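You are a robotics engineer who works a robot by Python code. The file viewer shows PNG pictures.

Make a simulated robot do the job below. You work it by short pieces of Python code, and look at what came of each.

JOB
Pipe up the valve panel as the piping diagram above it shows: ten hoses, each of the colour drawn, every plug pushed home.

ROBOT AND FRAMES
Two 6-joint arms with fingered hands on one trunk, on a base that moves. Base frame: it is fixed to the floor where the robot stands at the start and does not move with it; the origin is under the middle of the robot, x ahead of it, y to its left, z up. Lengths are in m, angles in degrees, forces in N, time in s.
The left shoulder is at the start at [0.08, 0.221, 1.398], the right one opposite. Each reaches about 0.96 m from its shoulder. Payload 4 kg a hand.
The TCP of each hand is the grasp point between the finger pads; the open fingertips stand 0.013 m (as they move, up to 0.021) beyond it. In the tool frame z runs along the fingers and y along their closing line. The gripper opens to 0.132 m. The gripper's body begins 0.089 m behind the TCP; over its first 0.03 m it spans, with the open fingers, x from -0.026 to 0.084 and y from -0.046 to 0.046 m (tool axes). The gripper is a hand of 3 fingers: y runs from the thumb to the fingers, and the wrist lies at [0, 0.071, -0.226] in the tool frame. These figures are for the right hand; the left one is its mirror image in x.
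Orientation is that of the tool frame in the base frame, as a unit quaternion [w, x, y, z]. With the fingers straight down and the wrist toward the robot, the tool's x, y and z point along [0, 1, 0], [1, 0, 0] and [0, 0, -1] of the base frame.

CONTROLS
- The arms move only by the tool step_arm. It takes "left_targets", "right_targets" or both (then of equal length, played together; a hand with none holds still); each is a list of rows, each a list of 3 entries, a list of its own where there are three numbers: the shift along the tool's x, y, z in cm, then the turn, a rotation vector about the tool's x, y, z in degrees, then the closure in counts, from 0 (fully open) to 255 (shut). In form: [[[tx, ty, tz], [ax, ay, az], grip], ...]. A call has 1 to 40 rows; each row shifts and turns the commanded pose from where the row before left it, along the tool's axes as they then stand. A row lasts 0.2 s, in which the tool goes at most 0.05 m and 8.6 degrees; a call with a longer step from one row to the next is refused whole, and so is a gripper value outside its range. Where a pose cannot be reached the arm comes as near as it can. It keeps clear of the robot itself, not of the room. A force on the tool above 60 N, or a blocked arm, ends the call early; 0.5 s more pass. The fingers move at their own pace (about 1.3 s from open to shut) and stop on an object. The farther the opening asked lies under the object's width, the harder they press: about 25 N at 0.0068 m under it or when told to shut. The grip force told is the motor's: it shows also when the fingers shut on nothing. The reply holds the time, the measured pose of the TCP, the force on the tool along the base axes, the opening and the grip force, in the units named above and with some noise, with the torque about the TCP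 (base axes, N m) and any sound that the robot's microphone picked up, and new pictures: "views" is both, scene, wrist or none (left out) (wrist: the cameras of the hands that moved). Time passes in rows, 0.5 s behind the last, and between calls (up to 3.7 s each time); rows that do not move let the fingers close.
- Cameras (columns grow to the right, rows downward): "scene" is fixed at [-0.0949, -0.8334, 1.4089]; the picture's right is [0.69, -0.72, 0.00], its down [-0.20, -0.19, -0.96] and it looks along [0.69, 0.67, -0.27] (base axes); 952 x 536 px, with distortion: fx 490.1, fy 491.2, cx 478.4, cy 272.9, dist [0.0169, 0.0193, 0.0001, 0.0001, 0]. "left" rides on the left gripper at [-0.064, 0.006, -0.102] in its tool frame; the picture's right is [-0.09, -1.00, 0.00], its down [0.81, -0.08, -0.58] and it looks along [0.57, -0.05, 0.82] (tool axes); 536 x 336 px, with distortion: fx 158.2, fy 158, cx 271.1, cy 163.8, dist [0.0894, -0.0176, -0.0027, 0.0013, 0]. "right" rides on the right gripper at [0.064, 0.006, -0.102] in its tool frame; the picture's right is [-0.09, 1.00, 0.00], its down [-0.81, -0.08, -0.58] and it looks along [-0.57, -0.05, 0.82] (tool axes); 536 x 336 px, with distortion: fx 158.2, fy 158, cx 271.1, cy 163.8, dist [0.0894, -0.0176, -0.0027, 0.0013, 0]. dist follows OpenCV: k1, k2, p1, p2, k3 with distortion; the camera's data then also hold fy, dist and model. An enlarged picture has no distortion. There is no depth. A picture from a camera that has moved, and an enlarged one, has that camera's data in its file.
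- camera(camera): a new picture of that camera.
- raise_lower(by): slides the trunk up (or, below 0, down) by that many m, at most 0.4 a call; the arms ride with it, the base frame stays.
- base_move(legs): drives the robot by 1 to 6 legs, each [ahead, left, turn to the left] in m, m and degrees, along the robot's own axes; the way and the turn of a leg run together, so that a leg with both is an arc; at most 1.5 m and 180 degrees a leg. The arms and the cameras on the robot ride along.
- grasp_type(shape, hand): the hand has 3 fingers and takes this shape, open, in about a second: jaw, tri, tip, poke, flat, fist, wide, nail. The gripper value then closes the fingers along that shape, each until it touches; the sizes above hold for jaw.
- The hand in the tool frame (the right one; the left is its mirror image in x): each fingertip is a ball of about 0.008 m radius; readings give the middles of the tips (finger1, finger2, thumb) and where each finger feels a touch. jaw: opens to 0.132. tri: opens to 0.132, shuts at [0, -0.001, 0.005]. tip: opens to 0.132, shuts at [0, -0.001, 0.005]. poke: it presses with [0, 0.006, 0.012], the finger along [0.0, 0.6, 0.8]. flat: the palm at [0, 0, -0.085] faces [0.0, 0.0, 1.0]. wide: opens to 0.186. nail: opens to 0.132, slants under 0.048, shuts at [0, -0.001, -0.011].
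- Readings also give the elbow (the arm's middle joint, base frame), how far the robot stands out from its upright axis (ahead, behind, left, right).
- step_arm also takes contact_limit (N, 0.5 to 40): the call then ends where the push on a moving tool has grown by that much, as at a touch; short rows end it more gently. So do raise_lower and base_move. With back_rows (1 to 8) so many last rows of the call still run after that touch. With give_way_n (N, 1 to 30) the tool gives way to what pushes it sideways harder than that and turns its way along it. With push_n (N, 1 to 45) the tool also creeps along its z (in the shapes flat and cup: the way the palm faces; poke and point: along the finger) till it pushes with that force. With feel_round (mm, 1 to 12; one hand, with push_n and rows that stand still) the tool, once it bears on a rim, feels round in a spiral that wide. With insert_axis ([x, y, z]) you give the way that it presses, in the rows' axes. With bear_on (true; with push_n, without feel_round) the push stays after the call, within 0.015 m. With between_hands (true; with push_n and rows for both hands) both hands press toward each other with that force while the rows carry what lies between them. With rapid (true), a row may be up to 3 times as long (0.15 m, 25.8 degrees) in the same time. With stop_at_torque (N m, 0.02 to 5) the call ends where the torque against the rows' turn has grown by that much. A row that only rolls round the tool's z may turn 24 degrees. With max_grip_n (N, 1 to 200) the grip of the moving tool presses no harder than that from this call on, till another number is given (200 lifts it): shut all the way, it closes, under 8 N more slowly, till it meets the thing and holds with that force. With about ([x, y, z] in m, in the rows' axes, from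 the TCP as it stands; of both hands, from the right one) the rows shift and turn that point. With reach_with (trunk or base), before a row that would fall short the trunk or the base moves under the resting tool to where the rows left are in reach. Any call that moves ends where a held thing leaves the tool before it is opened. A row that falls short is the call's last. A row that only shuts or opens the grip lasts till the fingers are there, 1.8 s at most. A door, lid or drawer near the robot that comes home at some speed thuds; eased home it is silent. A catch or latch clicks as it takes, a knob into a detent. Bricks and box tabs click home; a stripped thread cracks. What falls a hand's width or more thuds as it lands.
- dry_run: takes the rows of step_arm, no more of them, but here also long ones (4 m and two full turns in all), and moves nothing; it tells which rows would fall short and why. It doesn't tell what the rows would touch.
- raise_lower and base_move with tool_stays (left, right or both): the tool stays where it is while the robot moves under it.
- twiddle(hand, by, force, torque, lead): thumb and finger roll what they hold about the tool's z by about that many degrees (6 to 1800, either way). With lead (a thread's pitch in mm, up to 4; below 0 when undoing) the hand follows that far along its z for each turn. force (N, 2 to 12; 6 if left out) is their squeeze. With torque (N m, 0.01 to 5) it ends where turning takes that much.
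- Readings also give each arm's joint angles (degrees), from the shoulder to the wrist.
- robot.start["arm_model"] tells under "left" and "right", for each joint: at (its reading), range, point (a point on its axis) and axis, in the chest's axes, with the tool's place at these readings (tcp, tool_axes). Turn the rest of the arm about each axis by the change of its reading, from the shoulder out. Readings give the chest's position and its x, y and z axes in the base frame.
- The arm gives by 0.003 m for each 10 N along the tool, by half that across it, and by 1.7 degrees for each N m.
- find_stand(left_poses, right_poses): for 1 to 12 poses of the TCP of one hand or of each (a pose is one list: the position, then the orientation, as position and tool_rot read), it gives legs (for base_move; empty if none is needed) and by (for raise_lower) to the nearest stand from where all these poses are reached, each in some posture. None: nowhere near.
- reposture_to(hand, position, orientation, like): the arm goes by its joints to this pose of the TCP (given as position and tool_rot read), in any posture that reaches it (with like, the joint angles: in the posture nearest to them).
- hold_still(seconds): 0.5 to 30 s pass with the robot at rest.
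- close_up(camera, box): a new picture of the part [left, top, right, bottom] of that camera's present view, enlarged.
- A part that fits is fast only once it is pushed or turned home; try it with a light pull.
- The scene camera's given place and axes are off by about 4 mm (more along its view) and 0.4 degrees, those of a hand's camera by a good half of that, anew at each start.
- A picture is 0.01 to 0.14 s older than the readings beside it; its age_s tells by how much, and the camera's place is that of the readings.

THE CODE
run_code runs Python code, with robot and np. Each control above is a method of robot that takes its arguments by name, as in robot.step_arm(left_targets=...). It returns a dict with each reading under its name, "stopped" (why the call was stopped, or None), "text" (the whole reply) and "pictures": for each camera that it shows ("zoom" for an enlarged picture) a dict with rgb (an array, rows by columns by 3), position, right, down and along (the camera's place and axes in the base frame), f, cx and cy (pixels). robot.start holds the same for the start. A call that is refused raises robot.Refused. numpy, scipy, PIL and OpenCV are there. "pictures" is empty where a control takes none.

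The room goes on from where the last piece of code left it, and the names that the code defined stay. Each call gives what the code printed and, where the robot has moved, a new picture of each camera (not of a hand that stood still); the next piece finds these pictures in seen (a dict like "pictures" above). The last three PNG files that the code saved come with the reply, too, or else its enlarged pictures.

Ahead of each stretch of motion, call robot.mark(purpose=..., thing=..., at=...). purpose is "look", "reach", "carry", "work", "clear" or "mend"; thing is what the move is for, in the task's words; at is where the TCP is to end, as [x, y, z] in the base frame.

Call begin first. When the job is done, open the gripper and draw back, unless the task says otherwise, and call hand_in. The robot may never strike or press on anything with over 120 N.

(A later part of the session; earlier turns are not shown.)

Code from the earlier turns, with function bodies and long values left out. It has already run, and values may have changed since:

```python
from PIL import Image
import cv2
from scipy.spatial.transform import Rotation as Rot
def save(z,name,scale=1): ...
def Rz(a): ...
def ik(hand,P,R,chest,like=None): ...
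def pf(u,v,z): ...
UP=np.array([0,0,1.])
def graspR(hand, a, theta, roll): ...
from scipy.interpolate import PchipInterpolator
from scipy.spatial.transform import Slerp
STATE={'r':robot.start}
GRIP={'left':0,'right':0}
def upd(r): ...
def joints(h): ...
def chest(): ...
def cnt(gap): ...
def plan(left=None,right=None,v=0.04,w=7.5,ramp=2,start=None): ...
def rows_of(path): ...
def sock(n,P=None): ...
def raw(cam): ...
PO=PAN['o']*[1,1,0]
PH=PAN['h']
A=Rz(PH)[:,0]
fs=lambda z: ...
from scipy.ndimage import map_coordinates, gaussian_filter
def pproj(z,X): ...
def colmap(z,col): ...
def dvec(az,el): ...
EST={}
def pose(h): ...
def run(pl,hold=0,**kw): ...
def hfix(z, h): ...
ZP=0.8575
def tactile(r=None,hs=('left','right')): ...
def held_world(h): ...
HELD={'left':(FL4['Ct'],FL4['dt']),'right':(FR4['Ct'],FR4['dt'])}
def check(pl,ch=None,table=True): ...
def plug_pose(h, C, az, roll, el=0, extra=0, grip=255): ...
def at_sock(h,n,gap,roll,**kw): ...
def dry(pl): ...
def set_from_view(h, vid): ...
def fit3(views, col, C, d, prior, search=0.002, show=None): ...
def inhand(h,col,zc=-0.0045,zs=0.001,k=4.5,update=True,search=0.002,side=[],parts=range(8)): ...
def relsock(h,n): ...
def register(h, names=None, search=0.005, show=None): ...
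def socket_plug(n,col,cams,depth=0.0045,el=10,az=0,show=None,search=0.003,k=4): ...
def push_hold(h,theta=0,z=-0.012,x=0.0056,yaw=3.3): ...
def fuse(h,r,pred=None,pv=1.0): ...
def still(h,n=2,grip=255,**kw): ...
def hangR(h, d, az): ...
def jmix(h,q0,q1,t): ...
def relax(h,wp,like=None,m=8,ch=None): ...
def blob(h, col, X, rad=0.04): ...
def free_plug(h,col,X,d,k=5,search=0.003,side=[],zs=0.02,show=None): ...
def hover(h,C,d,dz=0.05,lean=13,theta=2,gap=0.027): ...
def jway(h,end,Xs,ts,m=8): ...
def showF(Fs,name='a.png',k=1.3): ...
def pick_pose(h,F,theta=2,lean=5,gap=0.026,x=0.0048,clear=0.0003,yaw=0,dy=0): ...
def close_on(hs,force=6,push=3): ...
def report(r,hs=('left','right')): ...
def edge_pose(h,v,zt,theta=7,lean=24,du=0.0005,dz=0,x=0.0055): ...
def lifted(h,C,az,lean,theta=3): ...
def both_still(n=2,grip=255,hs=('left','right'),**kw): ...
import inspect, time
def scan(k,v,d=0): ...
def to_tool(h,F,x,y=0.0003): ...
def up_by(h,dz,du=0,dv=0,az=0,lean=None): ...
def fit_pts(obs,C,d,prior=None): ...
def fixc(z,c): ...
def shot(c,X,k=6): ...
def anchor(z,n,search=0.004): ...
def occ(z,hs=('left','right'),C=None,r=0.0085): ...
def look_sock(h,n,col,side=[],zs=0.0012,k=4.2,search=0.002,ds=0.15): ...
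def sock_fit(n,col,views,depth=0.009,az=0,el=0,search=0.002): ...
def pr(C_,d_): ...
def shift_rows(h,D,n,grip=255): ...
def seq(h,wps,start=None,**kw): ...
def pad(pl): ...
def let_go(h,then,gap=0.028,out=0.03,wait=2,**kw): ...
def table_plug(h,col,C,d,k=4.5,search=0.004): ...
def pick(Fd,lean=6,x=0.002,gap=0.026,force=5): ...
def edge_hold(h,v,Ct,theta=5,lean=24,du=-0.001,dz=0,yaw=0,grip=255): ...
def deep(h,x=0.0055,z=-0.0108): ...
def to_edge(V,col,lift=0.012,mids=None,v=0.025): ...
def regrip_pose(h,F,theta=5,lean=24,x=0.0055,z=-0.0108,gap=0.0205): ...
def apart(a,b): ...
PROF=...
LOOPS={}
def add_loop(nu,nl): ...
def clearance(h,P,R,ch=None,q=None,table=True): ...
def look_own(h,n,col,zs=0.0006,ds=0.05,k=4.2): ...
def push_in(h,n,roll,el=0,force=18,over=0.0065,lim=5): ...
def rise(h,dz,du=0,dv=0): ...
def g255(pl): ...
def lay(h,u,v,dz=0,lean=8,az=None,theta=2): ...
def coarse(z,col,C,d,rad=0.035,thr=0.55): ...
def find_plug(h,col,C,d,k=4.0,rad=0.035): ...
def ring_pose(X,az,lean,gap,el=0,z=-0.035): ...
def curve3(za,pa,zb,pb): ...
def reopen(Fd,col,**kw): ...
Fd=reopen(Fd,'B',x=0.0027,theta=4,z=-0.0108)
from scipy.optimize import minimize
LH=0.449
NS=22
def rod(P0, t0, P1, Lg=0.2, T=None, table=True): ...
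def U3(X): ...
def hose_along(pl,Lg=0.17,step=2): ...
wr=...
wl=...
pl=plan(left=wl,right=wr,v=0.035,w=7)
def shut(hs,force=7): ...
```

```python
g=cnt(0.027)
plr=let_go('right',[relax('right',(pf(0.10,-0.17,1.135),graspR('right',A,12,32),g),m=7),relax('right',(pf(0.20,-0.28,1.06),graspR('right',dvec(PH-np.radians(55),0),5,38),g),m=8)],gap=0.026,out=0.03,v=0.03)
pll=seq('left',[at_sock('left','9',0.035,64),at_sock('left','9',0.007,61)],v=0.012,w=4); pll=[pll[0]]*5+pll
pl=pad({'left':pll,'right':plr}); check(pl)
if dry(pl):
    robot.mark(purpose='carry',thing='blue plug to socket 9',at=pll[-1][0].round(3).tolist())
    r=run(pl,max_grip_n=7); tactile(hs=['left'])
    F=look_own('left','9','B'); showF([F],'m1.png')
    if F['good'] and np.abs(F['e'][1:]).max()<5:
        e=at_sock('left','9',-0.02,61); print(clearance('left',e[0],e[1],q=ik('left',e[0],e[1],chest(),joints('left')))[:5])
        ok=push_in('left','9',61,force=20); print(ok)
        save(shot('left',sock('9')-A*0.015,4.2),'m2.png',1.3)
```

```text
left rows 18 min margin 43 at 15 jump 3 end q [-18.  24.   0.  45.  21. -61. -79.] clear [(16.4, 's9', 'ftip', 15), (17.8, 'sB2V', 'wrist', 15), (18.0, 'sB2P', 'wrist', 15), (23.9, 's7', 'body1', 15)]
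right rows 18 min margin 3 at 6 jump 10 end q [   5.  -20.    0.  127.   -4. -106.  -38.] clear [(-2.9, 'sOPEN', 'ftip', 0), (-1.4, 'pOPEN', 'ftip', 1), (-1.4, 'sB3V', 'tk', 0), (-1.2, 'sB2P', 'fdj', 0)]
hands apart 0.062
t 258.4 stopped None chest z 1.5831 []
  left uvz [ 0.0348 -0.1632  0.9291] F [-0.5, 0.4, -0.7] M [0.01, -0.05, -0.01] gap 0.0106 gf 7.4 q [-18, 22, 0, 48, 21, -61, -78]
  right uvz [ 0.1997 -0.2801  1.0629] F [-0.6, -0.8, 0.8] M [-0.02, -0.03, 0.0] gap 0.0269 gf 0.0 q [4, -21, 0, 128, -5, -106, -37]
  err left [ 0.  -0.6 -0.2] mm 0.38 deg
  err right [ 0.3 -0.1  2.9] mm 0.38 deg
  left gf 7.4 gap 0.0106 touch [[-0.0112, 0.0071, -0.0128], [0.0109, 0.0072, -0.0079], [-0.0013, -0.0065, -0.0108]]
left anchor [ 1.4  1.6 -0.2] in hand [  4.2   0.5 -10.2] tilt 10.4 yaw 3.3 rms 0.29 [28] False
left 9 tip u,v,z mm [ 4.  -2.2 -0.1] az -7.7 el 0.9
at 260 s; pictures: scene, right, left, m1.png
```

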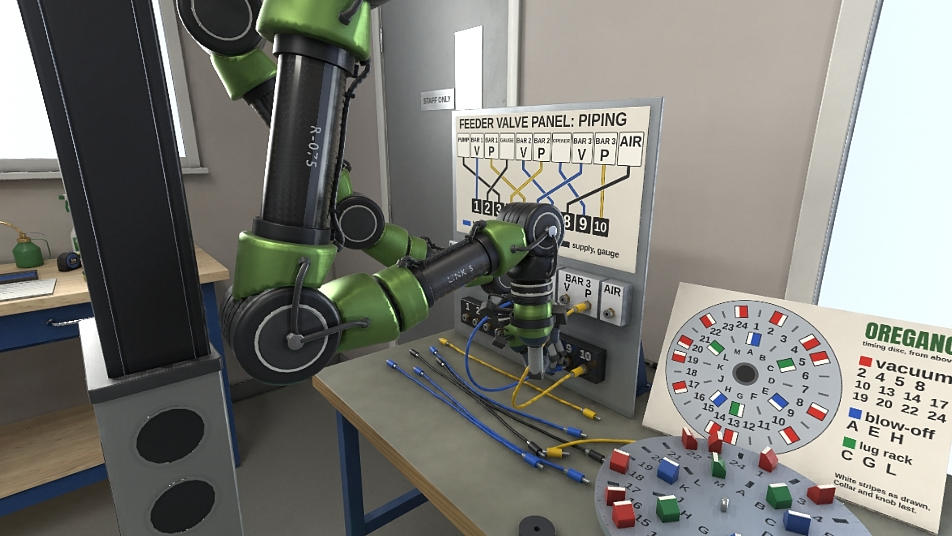

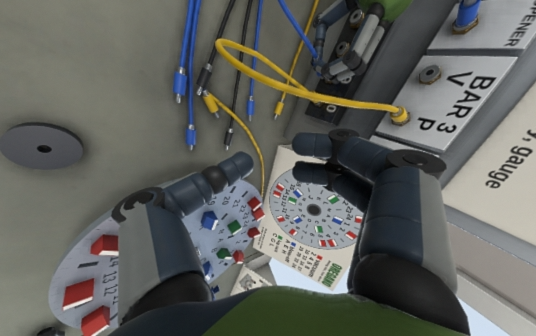

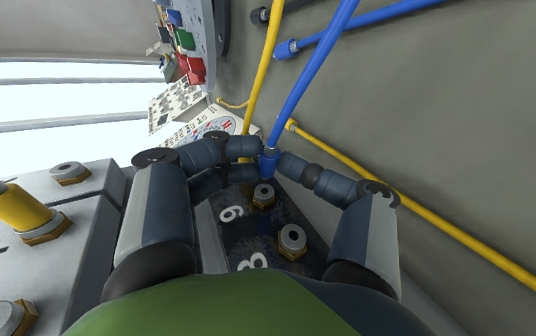

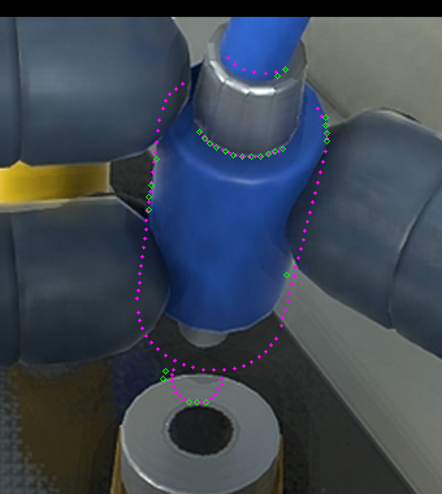

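```python
def tilt_d(h,tilt,yaw):
    t,y=np.radians([tilt,yaw]); return np.array([(1 if h=='left' else -1)*np.cos(t)*np.cos(y),np.sin(y),np.sin(t)*np.cos(y)])
def fit_in(h,z,col,Ct,dt,zs=0.0007,ds=0.1,search=0.002):
    P,R=pose(h); C,d=P+R@Ct,R@dt
    F=fit3([(z,occ(z,[h],C),range(8),1)],col,C,d,lambda C_,d_:np.r_[(R.T@(C_-P)-Ct)/[0.002,0.003,zs],(d_-d)/ds],search=search); F['Ct']=R.T@(F['C']-P); F['dt']=R.T@F['d']
    F['tilt']=np.degrees(np.arcsin(F['dt'][2])); F['yaw']=np.degrees(np.arcsin(F['dt'][1])); return F
z=F['z']; best=None
for t in(17,24):
    G=fit_in('left',z,'B',np.array([0.002,0.0003,-0.0105]),tilt_d('left',t,2)); print(t,(G['Ct']*1000).round(1),G['tilt'].round(1),G['yaw'].round(1),G['n'],G['rms'])
    if best is None or G['n'][0]>best['n'][0]: best=G
HELD['left']=(best['Ct'],tilt_d('left',best['tilt']+3,best['yaw']))
F=look_own('left','9','B',ds=0.1); showF([best,F],'m1.png')
e=at_sock('left','9',-0.02,61); q=ik('left',e[0],e[1],chest(),joints('left')); cl=clearance('left',e[0],e[1],q=q); print(q.round(0),cl[:4])
if F['rms']<1.1 and F['n'][0]>=38:
    t=np.degrees(np.arcsin(HELD['left'][1][2])); y=np.degrees(np.arcsin(HELD['left'][1][1])); HELD['left']=(HELD['left'][0],tilt_d('left',t+1.5,y))
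    pl=plan(left=[at_sock('left','9',0.005,61)],v=0.008,w=7,ramp=0); r=upd(robot.step_arm(left_targets=rows_of(pl['left']))); EST['left']=pl['left'][-1][:2]
    F=look_own('left','9','B',ds=0.1); showF([F],'m2.png')
    if F['good'] and np.abs(F['e'][1:]).max()<5:
        ok=push_in('left','9',61,force=20); print(ok); save(shot('left',sock('9')-A*0.015,4.2),'m3.png',1.3)
```

```text
17 [ 2.   0.4 -9.1] 21.4 2.2 [54] 0.6437468472296435
24 [ 2.   0.4 -9.1] 21.5 2.2 [53] 0.6426040906799805
left anchor [-0. -0.  0.] in hand [ 1.7  0.4 -8.1] tilt 23.7 yaw 2.0 rms 0.75 [48] True
left 9 tip u,v,z mm [ 7.6 -9.1 -4.8] az -18.8 el -6.6
[-21.  17.   0.  56.  13. -51. -55.] [(-2.5, 's9', 'ftip'), (0.6, 'lowblock', 'fdj'), (18.6, 's8', 'tdj'), (21.1, 'p10', 'rtip')]
no hole 9 0.3571606
left anchor None in hand [ 2.2  0.  -7.3] tilt 22.2 yaw -0.1 rms 0.95 [47] False
left 9 tip u,v,z mm [ 4.3  1.5 -0.8] az 3.7 el -0.4
at 268 s; pictures: scene, left, m1.png, m2.png
```

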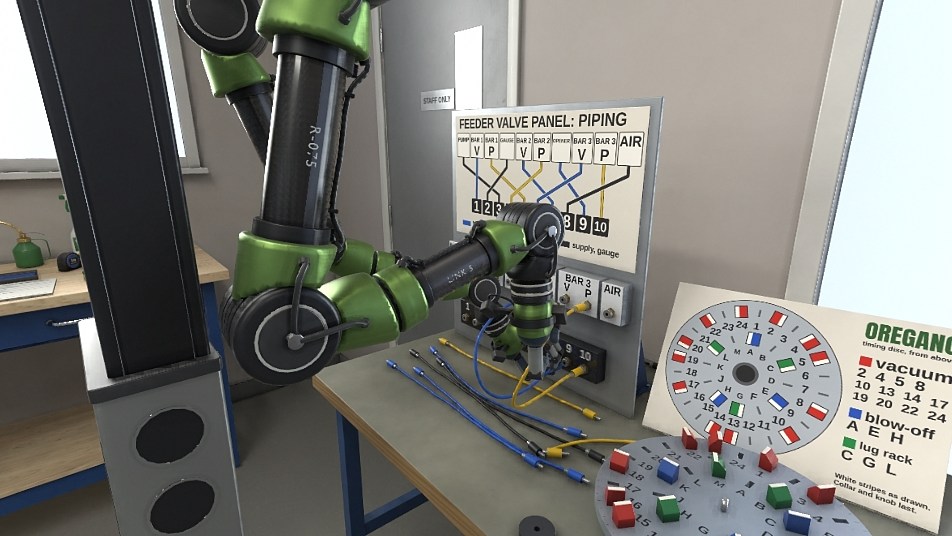

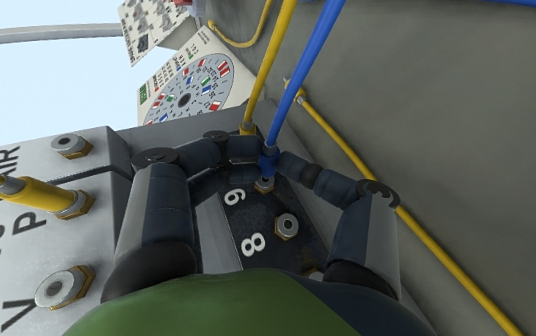

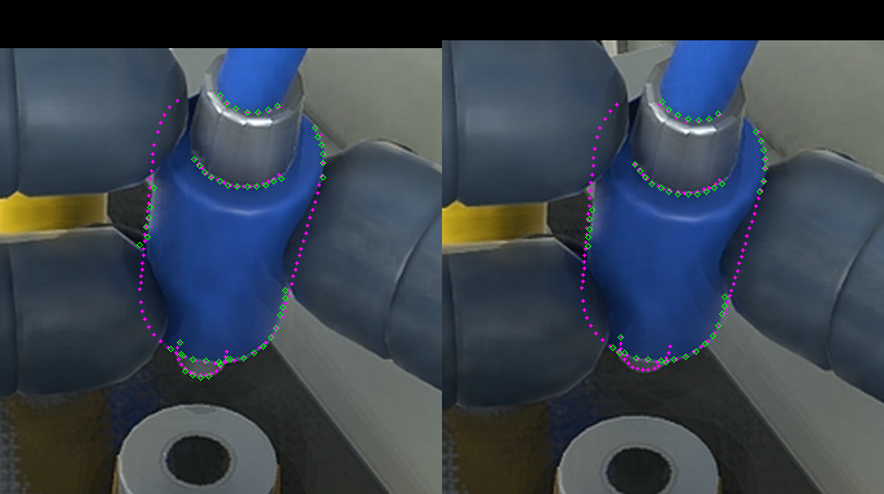

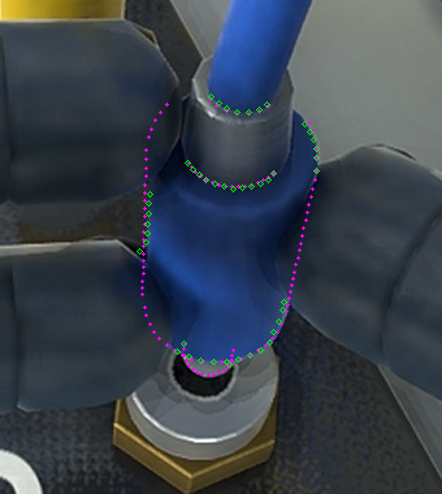

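```python
HELD['left']=(np.array([0.0015,0.0,-0.0083]),tilt_d('left',23,0))
ok=push_in('left','9',61,force=18); print(ok); save(shot('left',sock('9')-A*0.015,4.2),'m1.png',1.3)
```

```text
269.2 None [-2.2, -0.1, 0.0] 0.0098
t 270.8 stopped None chest z 1.583 ['heard: snap']
  left uvz [ 0.0138 -0.1632  0.9324] F [-16.7, 0.9, 3.4] M [-0.01, -0.22, 0.05] gap 0.01 gf 18.8 q [-21, 15, 0, 58, 13, -50, -57]
  left gf 18.8 gap 0.01 touch [[-0.0085, 0.0081, -0.0118], [0.0152, 0.0085, -0.0047], [0.0001, -0.0065, -0.0127]]
left 9 tip u,v,z mm [-10.7  -2.1   1.3] az -0.3 el -0.1
True
at 271 s; pictures: scene, left, m1.png
```

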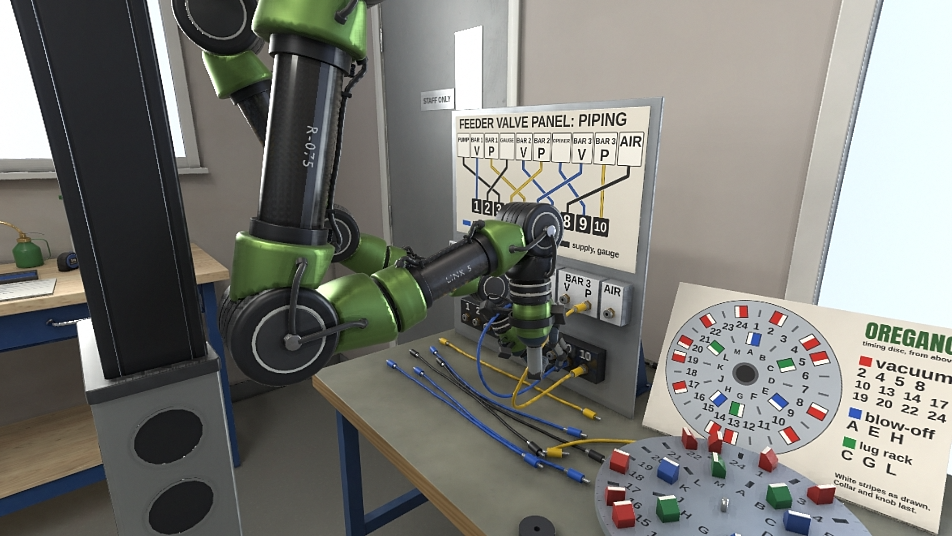

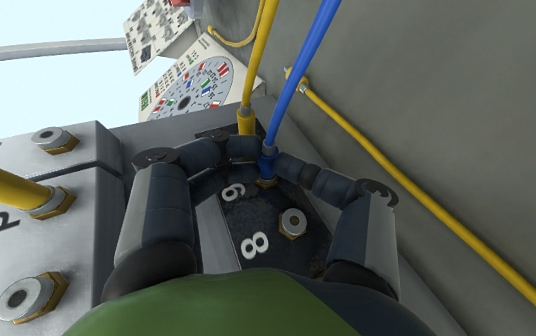

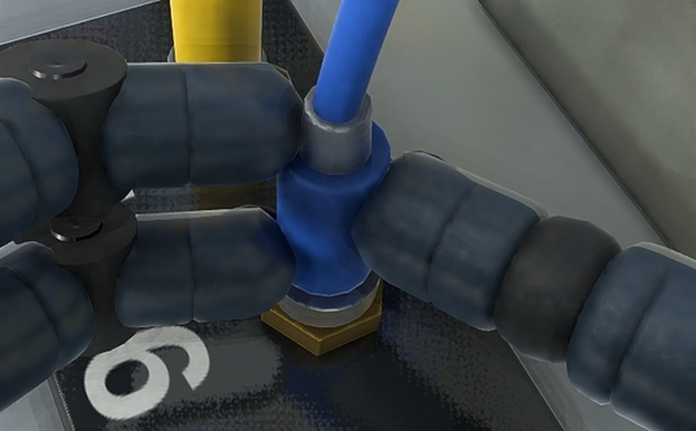

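```python
pr_=hfix(raw('right'),'right'); ps_=fs(raw('scene')); zr=shot('right',pf(0.14,-0.15,0.96),2.2); zs=shot('scene',pf(0.14,-0.12,0.98),4); zy=shot('right',pf(0.15,-0.29,ZP),4)
save(zr,'m1.png',2); save(zs,'m2.png'); save(zy,'m3.png',2)
```

```text
at 271 s; pictures: m1.png, m2.png, m3.png
```

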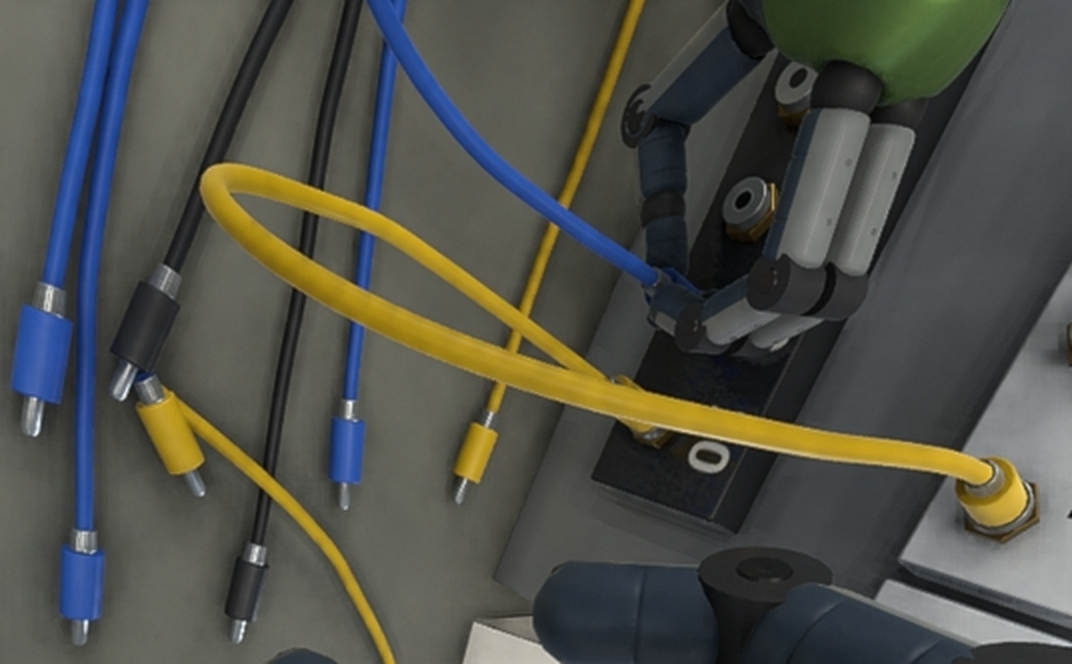

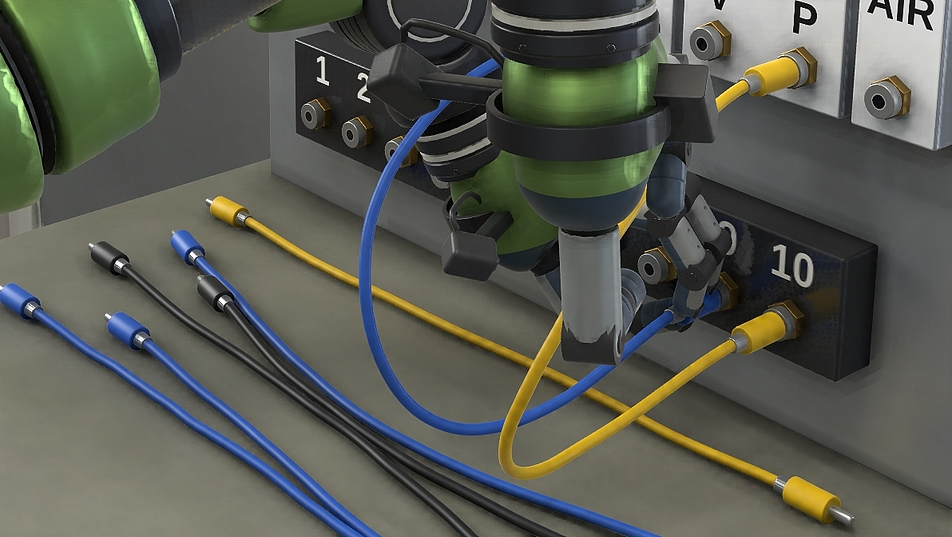

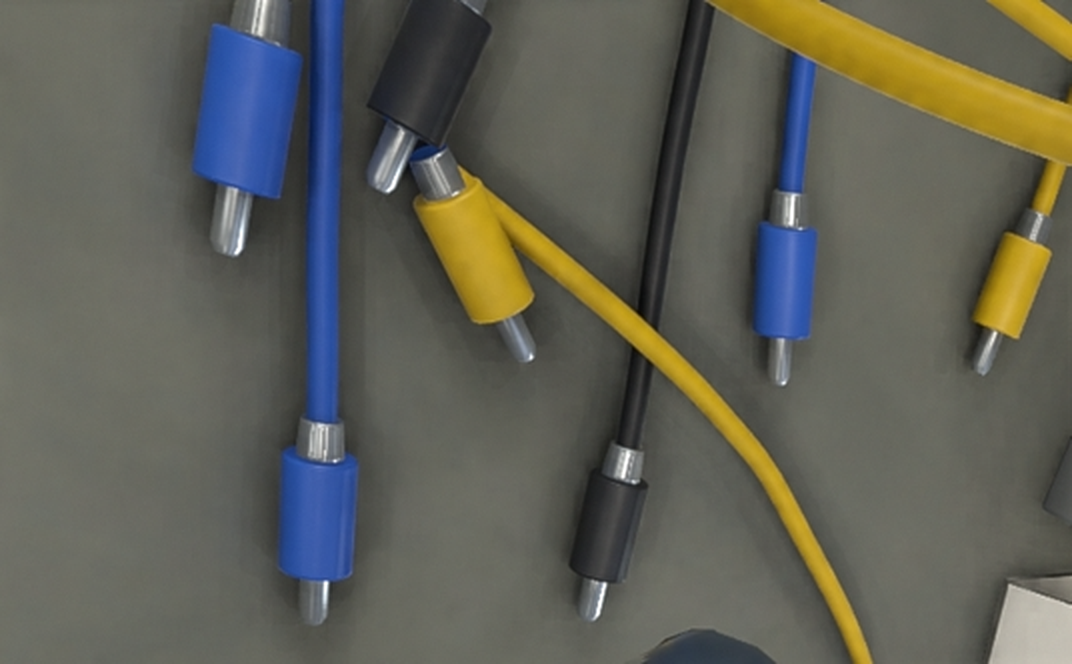

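```python
zr2=shot('right',pf(0.14,-0.03,0.99),1.6); save(zr2,'m1.png',2)
Y=curve3(zs,[(745,88),(720,108),(555,328),(522,395),(506,450),(527,472),(590,445),(660,398),(730,350)],zr,np.array([(985,470),(900,452),(700,420),(500,365),(350,305),(250,240),(210,190),(240,178),(320,200),(390,232),(500,305),(610,385)])/2)
```

```text
[ 0.0299 -0.1945  1.0726] 0.3
[ 0.0556 -0.2005  1.0699] 0.1
[ 0.197  -0.2315  1.01  ] 0.1
[ 0.1944 -0.2093  0.967 ] 0.1
[ 0.208  -0.2137  0.9461] 0.1
[ 0.1964 -0.2157  0.9315] 0.1
[ 0.1597 -0.2198  0.9335] 0.1
[ 0.0786 -0.1907  0.917 ] 0.4
[ 0.0415 -0.2035  0.9365] 0.7
at 271 s; pictures: m1.png
```

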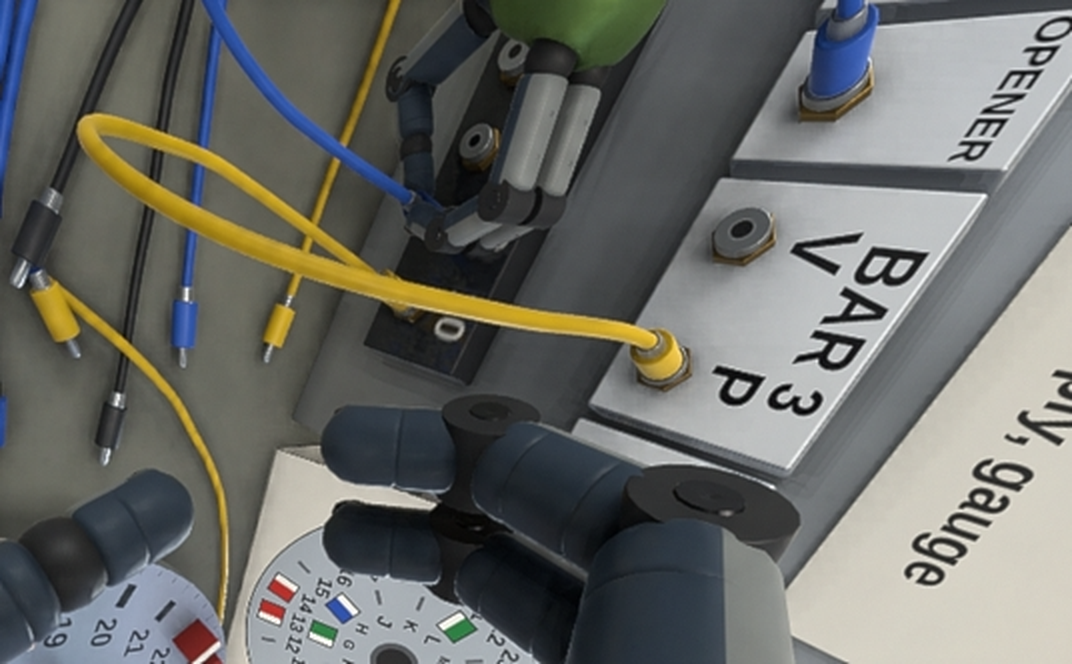

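```python
def loop_model(nu,nl,lean=1,Lg=0.17):
    s=(np.arange(NS)+0.5)/NS; a=s*np.pi*1.15; side=dvec(PH+np.pi/2,0)*lean
    T=np.outer(np.cos(a),-A)+np.outer(np.sin(a),UP*0.6)+np.outer(np.sin(2*a*0.87),side*0.5)
    return rod(sock(nl)-A*0.034,-A,sock(nu)-A*0.032,Lg,T)[0]
im=zs['rgb'].copy()
for Lg,c in((0.12,(255,0,0)),(0.14,(0,255,0)),(0.17,(255,0,255)),(0.22,(255,255,255))):
    for nu,nl,ln in(('OPEN','9',1),('B3P','10',-0.3)):
        X=loop_model(nu,nl,ln,Lg); print(Lg,nu,U3(X)[[6,11,16]].round(3).tolist())
        cv2.polylines(im,[pproj(zs,X).round().astype(np.int32)],False,c,1,cv2.LINE_AA)
Image.fromarray(im).resize((1428,805)).save('m1.png')
```

```text
0.12 OPEN [[0.132, -0.116, 0.885], [0.128, -0.026, 0.897], [0.075, -0.021, 0.98]]
0.12 B3P [[0.142, -0.168, 0.895], [0.161, -0.094, 0.941], [0.101, -0.114, 1.016]]
0.14 OPEN [[0.143, -0.12, 0.902], [0.165, -0.033, 0.926], [0.105, -0.019, 1.002]]
0.14 B3P [[0.154, -0.195, 0.915], [0.216, -0.185, 0.983], [0.152, -0.185, 1.056]]
0.17 OPEN [[0.151, -0.129, 0.92], [0.196, -0.058, 0.963], [0.135, -0.034, 1.034]]
0.17 B3P [[0.156, -0.197, 0.928], [0.216, -0.194, 1.0], [0.153, -0.193, 1.072]]
0.22 OPEN [[0.155, -0.139, 0.934], [0.209, -0.087, 0.993], [0.149, -0.057, 1.061]]
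0.22 B3P [[0.156, -0.197, 0.937], [0.215, -0.196, 1.012], [0.153, -0.195, 1.084]]
at 271 s; pictures: m1.png
```

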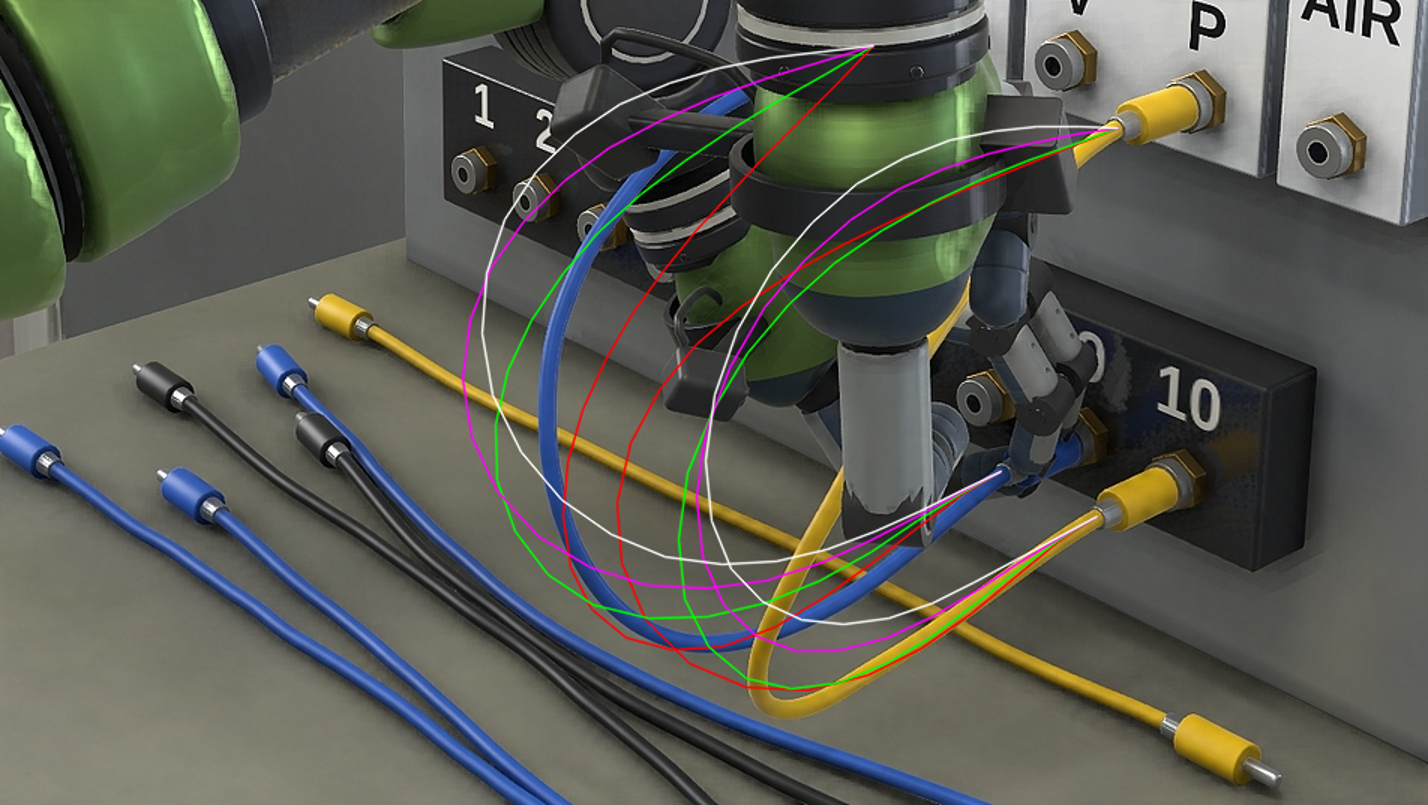

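```python
LOOPS['B3P']=U3(loop_model('B3P','10',-0.3,0.14))+np.outer(np.sin(np.linspace(0,np.pi,NS+1)),[-0.003,-0.028,-0.025]); LOOPS['OPEN']=U3(loop_model('OPEN','9',1,0.135))
P,R=pose('left'); g=cnt(0.028); o=pf(0,0,0)
R2=graspR('left',A,14,72)
pl={'left':let_go('left',[(pf(0.04,-0.09,0.94),Slerp([0,1],Rot.from_matrix([R,R2]))(0.6).as_matrix(),g),(pf(0.045,-0.02,0.935),R2,g)],gap=0.028,out=0.025,v=0.025)}; check(pl)
if dry(pl):
    robot.mark(purpose='clear',thing='blue plug in socket 9',at=pl['left'][-1][0].round(3).tolist())
    r=run(pl,max_grip_n=6); save(shot('scene',pf(0.1,-0.05,0.98),3.5),'m1.png',1.2)
```

```text
left rows 12 min margin 52 at 11 jump 7 end q [  2.  12.   0.  57.  35. -63. -95.] clear [(-27.7, 'loopOPEN', 'body3', 5), (-3.1, 'p9', 'ttip', 0), (-0.4, 's9', 'ftip', 0), (3.6, 'lowblock', 'fdj', 0)]
hands apart 0.172
t 273.7 stopped None chest z 1.5832 []
  left uvz [ 0.0447 -0.0186  0.9337] F [0.7, 0.3, -0.4] M [-0.02, -0.02, -0.01] gap 0.0283 gf 0.0 q [2, 11, 0, 59, 35, -63, -95]
  err left [ 0.4  1.4 -1.3] mm 0.43 deg
at 274 s; pictures: scene, left, m1.png
```

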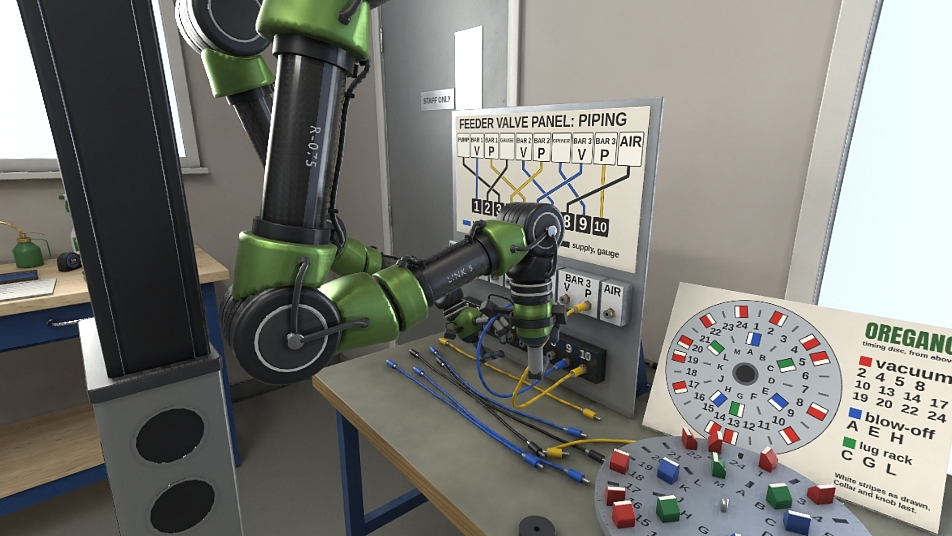

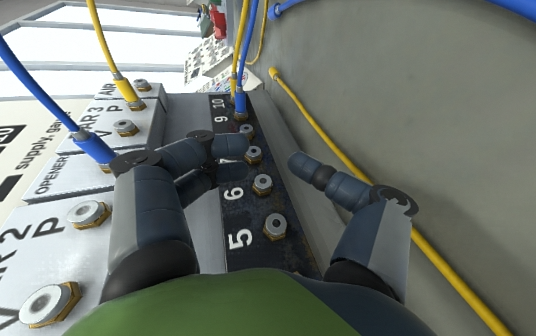

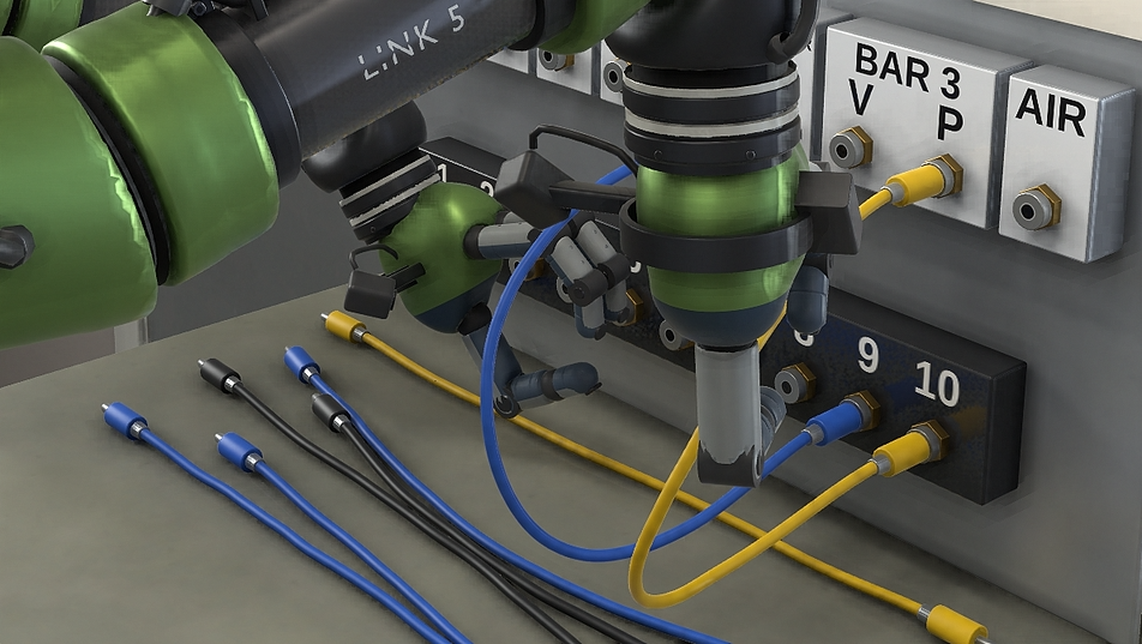

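```python
pl_=hfix(raw('left'),'left'); zs=shot('scene',pf(0.1,-0.05,0.98),3.5)
Bq=curve3(zs,np.array([(620,175),(780,468),(720,505)])/1.2,pl_,[(78,133),(50,100),(22,68),(0,38)]) if False else None
CK=pf(0.137,0.235,ZP); dK=dvec(PH+np.radians(88),0)
hl=hover('left',CK,dK,dz=0.03,lean=12); P,R=pose('left'); S=Slerp([0,1],Rot.from_matrix([R,hl[1]]))
pl=plan(left=[(pf(0.075,0.07,0.94),S(0.15).as_matrix(),hl[2]),(pf(0.125,0.19,0.925),S(0.7).as_matrix(),hl[2]),hl],v=0.035); check(pl)
if dry(pl):
    robot.mark(purpose='reach',thing='black hose for AIR-8',at=hl[0].round(3).tolist())
    r=run(pl); z=shot('left',CK,3.5); save(z,'m1.png',1.5); Image.fromarray((np.clip(colmap(z,'K'),0,1)*255).astype(np.uint8)).save('m2.png')
    c=pproj(z,CK)[0].round().astype(int); print(c,z['rgb'][c[1],c[0]-40:c[0]+40:4].mean(1).round())
```

```text
left rows 16 min margin 7 at 15 jump 7 end q [  10.    6.    0.   74.   -8. -108.  -12.] clear [(12.8, 'loopOPEN', 'rk', 0), (27.5, 'table', 'tk', 0), (29.5, 's6', 'ftip', 0), (35.3, 's5', 'ftip', 1)]
hands apart 0.267
t 277.3 stopped None chest z 1.5832 []
  left uvz [0.137  0.2304 0.8882] F [0.0, 0.7, 0.3] M [0.01, 0.0, 0.01] gap 0.0283 gf 0.1 q [10, 6, 0, 75, -8, -108, -12]
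  err left [ 0.  -0.6  0.7] mm 0.13 deg
[269 165] [64. 49. 39. 29. 24. 27. 29. 32. 37. 44. 52. 60. 61. 53. 47. 42. 43. 70. 78. 78.]
at 277 s; pictures: scene, left, m1.png, m2.png
```

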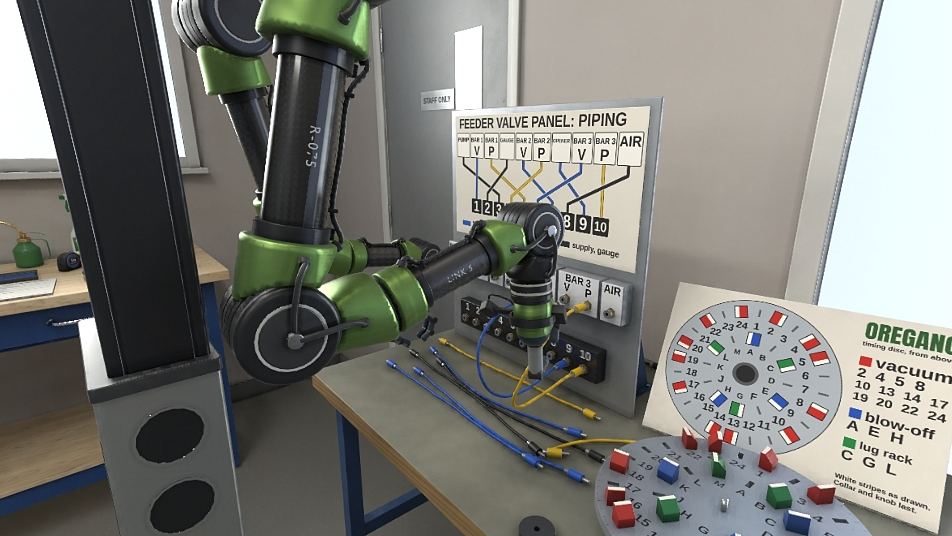

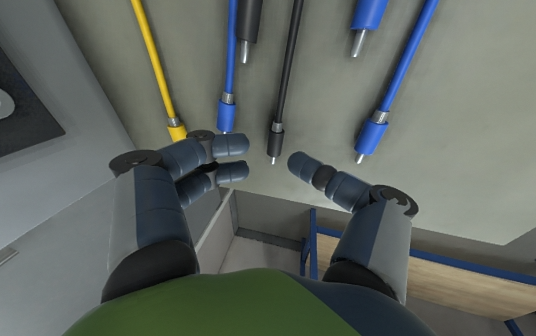

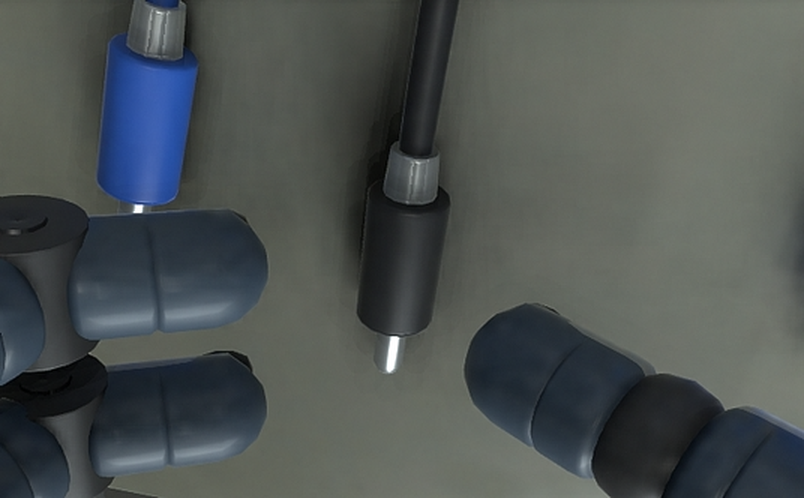

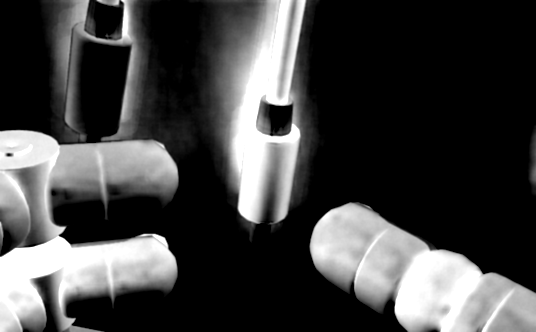

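```python
def featK(z):
    a=gaussian_filter(z['rgb'].astype(float),(0.8,0.8,0)); b=gaussian_filter(z['rgb'].astype(float),(1.3,1.3,0)); s=b.sum(2)+25
    return np.dstack([np.log(a.mean(2)+12),(b[...,2]-b[...,1])/s*14,(b[...,0]-b[...,2])/s*9])
f=featK(z); Image.fromarray(np.hstack([np.clip((f[...,0]-3.3)*150,0,255),np.clip(f[...,1]*200+128,0,255),np.clip(f[...,2]*200+128,0,255)]).astype(np.uint8)).save('m1.png')
print(z['rgb'][c[1],c[0]-48:c[0]+44:4].tolist())
```

```text
[[80, 84, 77], [76, 79, 71], [64, 67, 61], [49, 51, 46], [39, 41, 37], [29, 30, 27], [24, 25, 24], [26, 27, 27], [27, 29, 30], [30, 31, 35], [35, 38, 39], [43, 45, 45], [50, 53, 53], [57, 61, 62], [58, 62, 64], [50, 53, 55], [45, 48, 49], [40, 43, 44], [41, 44, 45], [69, 73, 67], [78, 80, 75], [78, 81, 74], [81, 85, 78]]
at 277 s; pictures: m1.png
```

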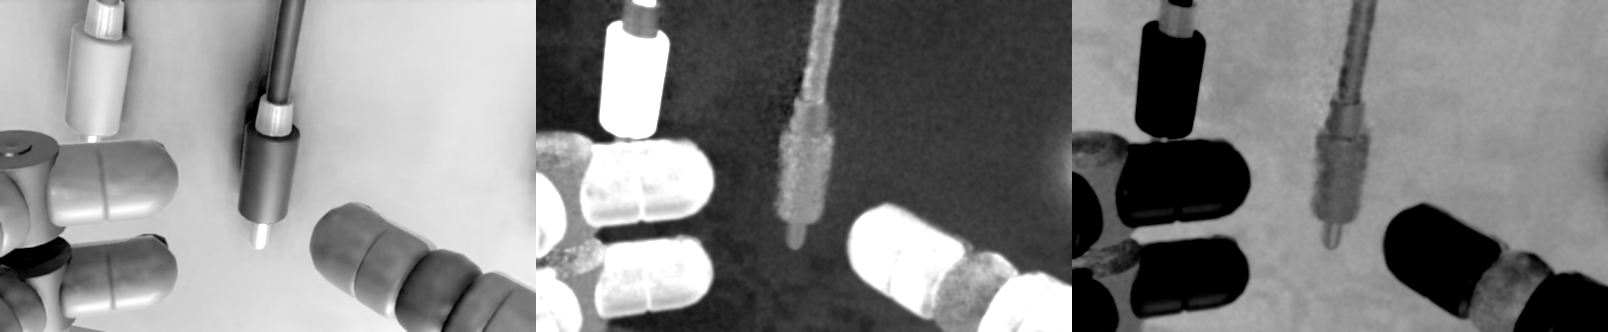

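```python
src=inspect.getsource(fit3)
src=src.replace("V=[(z,colmap(z,col),","V=[(z,featK(z) if col=='K' else colmap(z,col),")
src=src.replace("                if K[i]<7:\n","""                if col=='K':
                    if K[i]==7 and sr>0.0015: continue
                    pr=np.array([map_coordinates(m[...,c],[q[:,1],q[:,0]],order=1) for c in range(3)]); dd=pr[:,8:]-pr[:,:-8]
                    if K[i]<7: dd[0]=np.where(dd[0]<0,dd[0]*0.3,dd[0])
                    g=np.linalg.norm(dd,axis=0); j=int(np.argmax(g*np.exp(-0.5*(t[4:-4]/(1.2*w))**2)))
                    if g[j]<0.2: continue
                elif K[i]<7:
""")
exec(src)
_colmap0=colmap if '_colmap0' not in globals() else _colmap0
def colmap(z,col):
    if col!='K': return _colmap0(z,col)
    b=gaussian_filter(z['rgb'].astype(float),(1.3,1.3,0)); x=(b[...,2]-(b[...,0]+b[...,1])/2)/(b.sum(2)+25); t=np.median(x)
    return np.clip((x-t)/0.03,0,1)*(x-t<0.075)*(b.mean(2)<85)
Fl=find_plug('left','K',CK,dK); showF([Fl],'m1.png')
```

```text
left table plug [0.1365 0.2371 0.8574] az 86.8 moved [ 0.1 -1.4 -0.1] tool [ 5.6 -6.  30.5] [89] rms 0.89
at 277 s; pictures: m1.png
```

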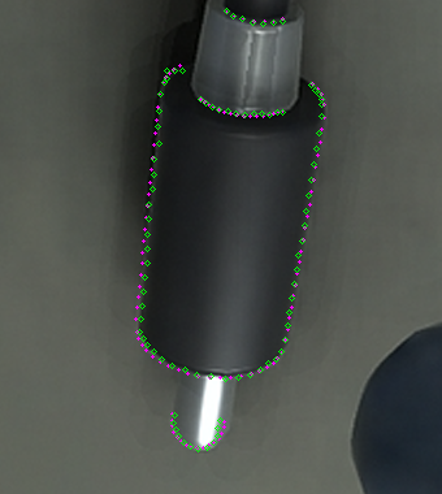

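```python
robot.mark(purpose='reach',thing='black hose for AIR-8',at=Fl['C'].round(3).tolist())
ok=pick({'left':Fl},lean=7,gap=0.023,force=5); o=pf(0,0,0)
if ok and all(t is not None for t in STATE['r']['left_touch']):
    w1=plug_pose('left',Fl['C']+pf(0.02,0.0,0.045)-o,88,22,el=6); w2=plug_pose('left',pf(0.26,0.245,0.96),99,33,el=20); up=plug_pose('left',pf(0.345,0.26,1.0),108,36,el=28)
    over=ring_pose(pf(0.30,0.06,0.985),-71,36,0.055,el=-12)
    wr=[relax('right',ring_pose(pf(0.27,-0.24,1.08),-62,42,0.035),m=9),ring_pose(pf(0.31,-0.10,1.04),-70,40,0.045),over]
    pl2=plan(left=[w1,w2,up],right=wr,v=0.032); check(pl2)
    if dry(pl2):
        robot.mark(purpose='carry',thing='black hose, lifted for the right hand',at=up[0].round(3).tolist())
        r=run(pl2); tactile(hs=['left']); pr_=hfix(raw('right'),'right'); save(pr_,'m1.png',2); zs=shot('scene',pf(0.22,-0.02,0.92),2.6); save(zs,'m2.png',1.3)
```

```text
left rows 5 min margin 7 at 0 jump 5 end q [  10.   13.    0.   59.   -9. -104.  -12.] clear [(3.0, 'table', 'ttip', 5), (53.0, 'sPUMP', 'wrist', 5), (53.4, 'sB1V', 'wrist', 5), (64.5, 'upblock', 'wrist', 4)]
hands apart 0.402
t 278.7 stopped None chest z 1.5833 []
  left uvz [0.1354 0.2355 0.8504] F [-0.7, 0.5, 2.5] M [0.0, 0.03, -0.01] gap 0.0225 gf 0.1 q [10, 12, 0, 60, -9, -104, -12]
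  err left [ 0.   0.2 -0.4] mm 0.41 deg
t 280.0 stopped None chest z 1.5832 ['left_mean force: [0.02, -1.09, 1.05]', 'right_mean force: [0.04, 0.26, 0.03]']
  left uvz [0.1355 0.2357 0.8498] F [0.5, -0.9, 0.2] M [0.01, 0.02, 0.01] gap 0.0097 gf 4.4 q [10, 12, 0, 60, -9, -104, -12]
  left gf 4.4 gap 0.0097 touch [[-0.0101, 0.0069, -0.0097], [0.0113, 0.0068, -0.0083], [0.0002, -0.007, -0.0111]]
left rows 15 min margin 11 at 0 jump 11 end q [  -7.  -37.    0.  121.  -25. -100.   26.] clear [(2.0, 'table', 'ttip', 0), (51.6, 'sPUMP', 'wrist', 0), (52.3, 'sB1V', 'wrist', 0), (63.3, 'upblock', 'wrist', 0)]
right rows 15 min margin 9 at 0 jump 12 end q [-58.  -5.   0.  97.  12. -87.  39.] clear [(71.3, 'loopB3P', 'rdj', 0), (89.0, 'table', 'tk', 15), (126.2, 'disc', 'tk', 0), (126.2, 'loopOPEN', 'fdj', 13)]
hands apart 0.019
t 284.3 stopped None chest z 1.5826 []
  left uvz [0.3424 0.2634 0.9943] F [0.1, 0.2, -0.5] M [0.01, 0.0, -0.02] gap 0.0077 gf 5.0 q [-7, -37, 0, 121, -25, -100, 26]
  right uvz [0.2849 0.0711 0.9574] F [-0.3, 0.1, 0.8] M [0.01, 0.02, 0.0] gap 0.0539 gf 0.0 q [-59, -6, 0, 97, 12, -86, 39]
  err left [-0.7  1.4 -0.1] mm 0.12 deg
  err right [-2.5 -0.9  0.1] mm 0.34 deg
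  left gf 5.0 gap 0.0077 touch [[-0.0087, 0.0067, -0.0059], [0.0132, 0.0051, -0.0066], [-0.0003, -0.007, -0.0082]]
at 284 s; pictures: scene, right, left, m1.png, m2.png
```

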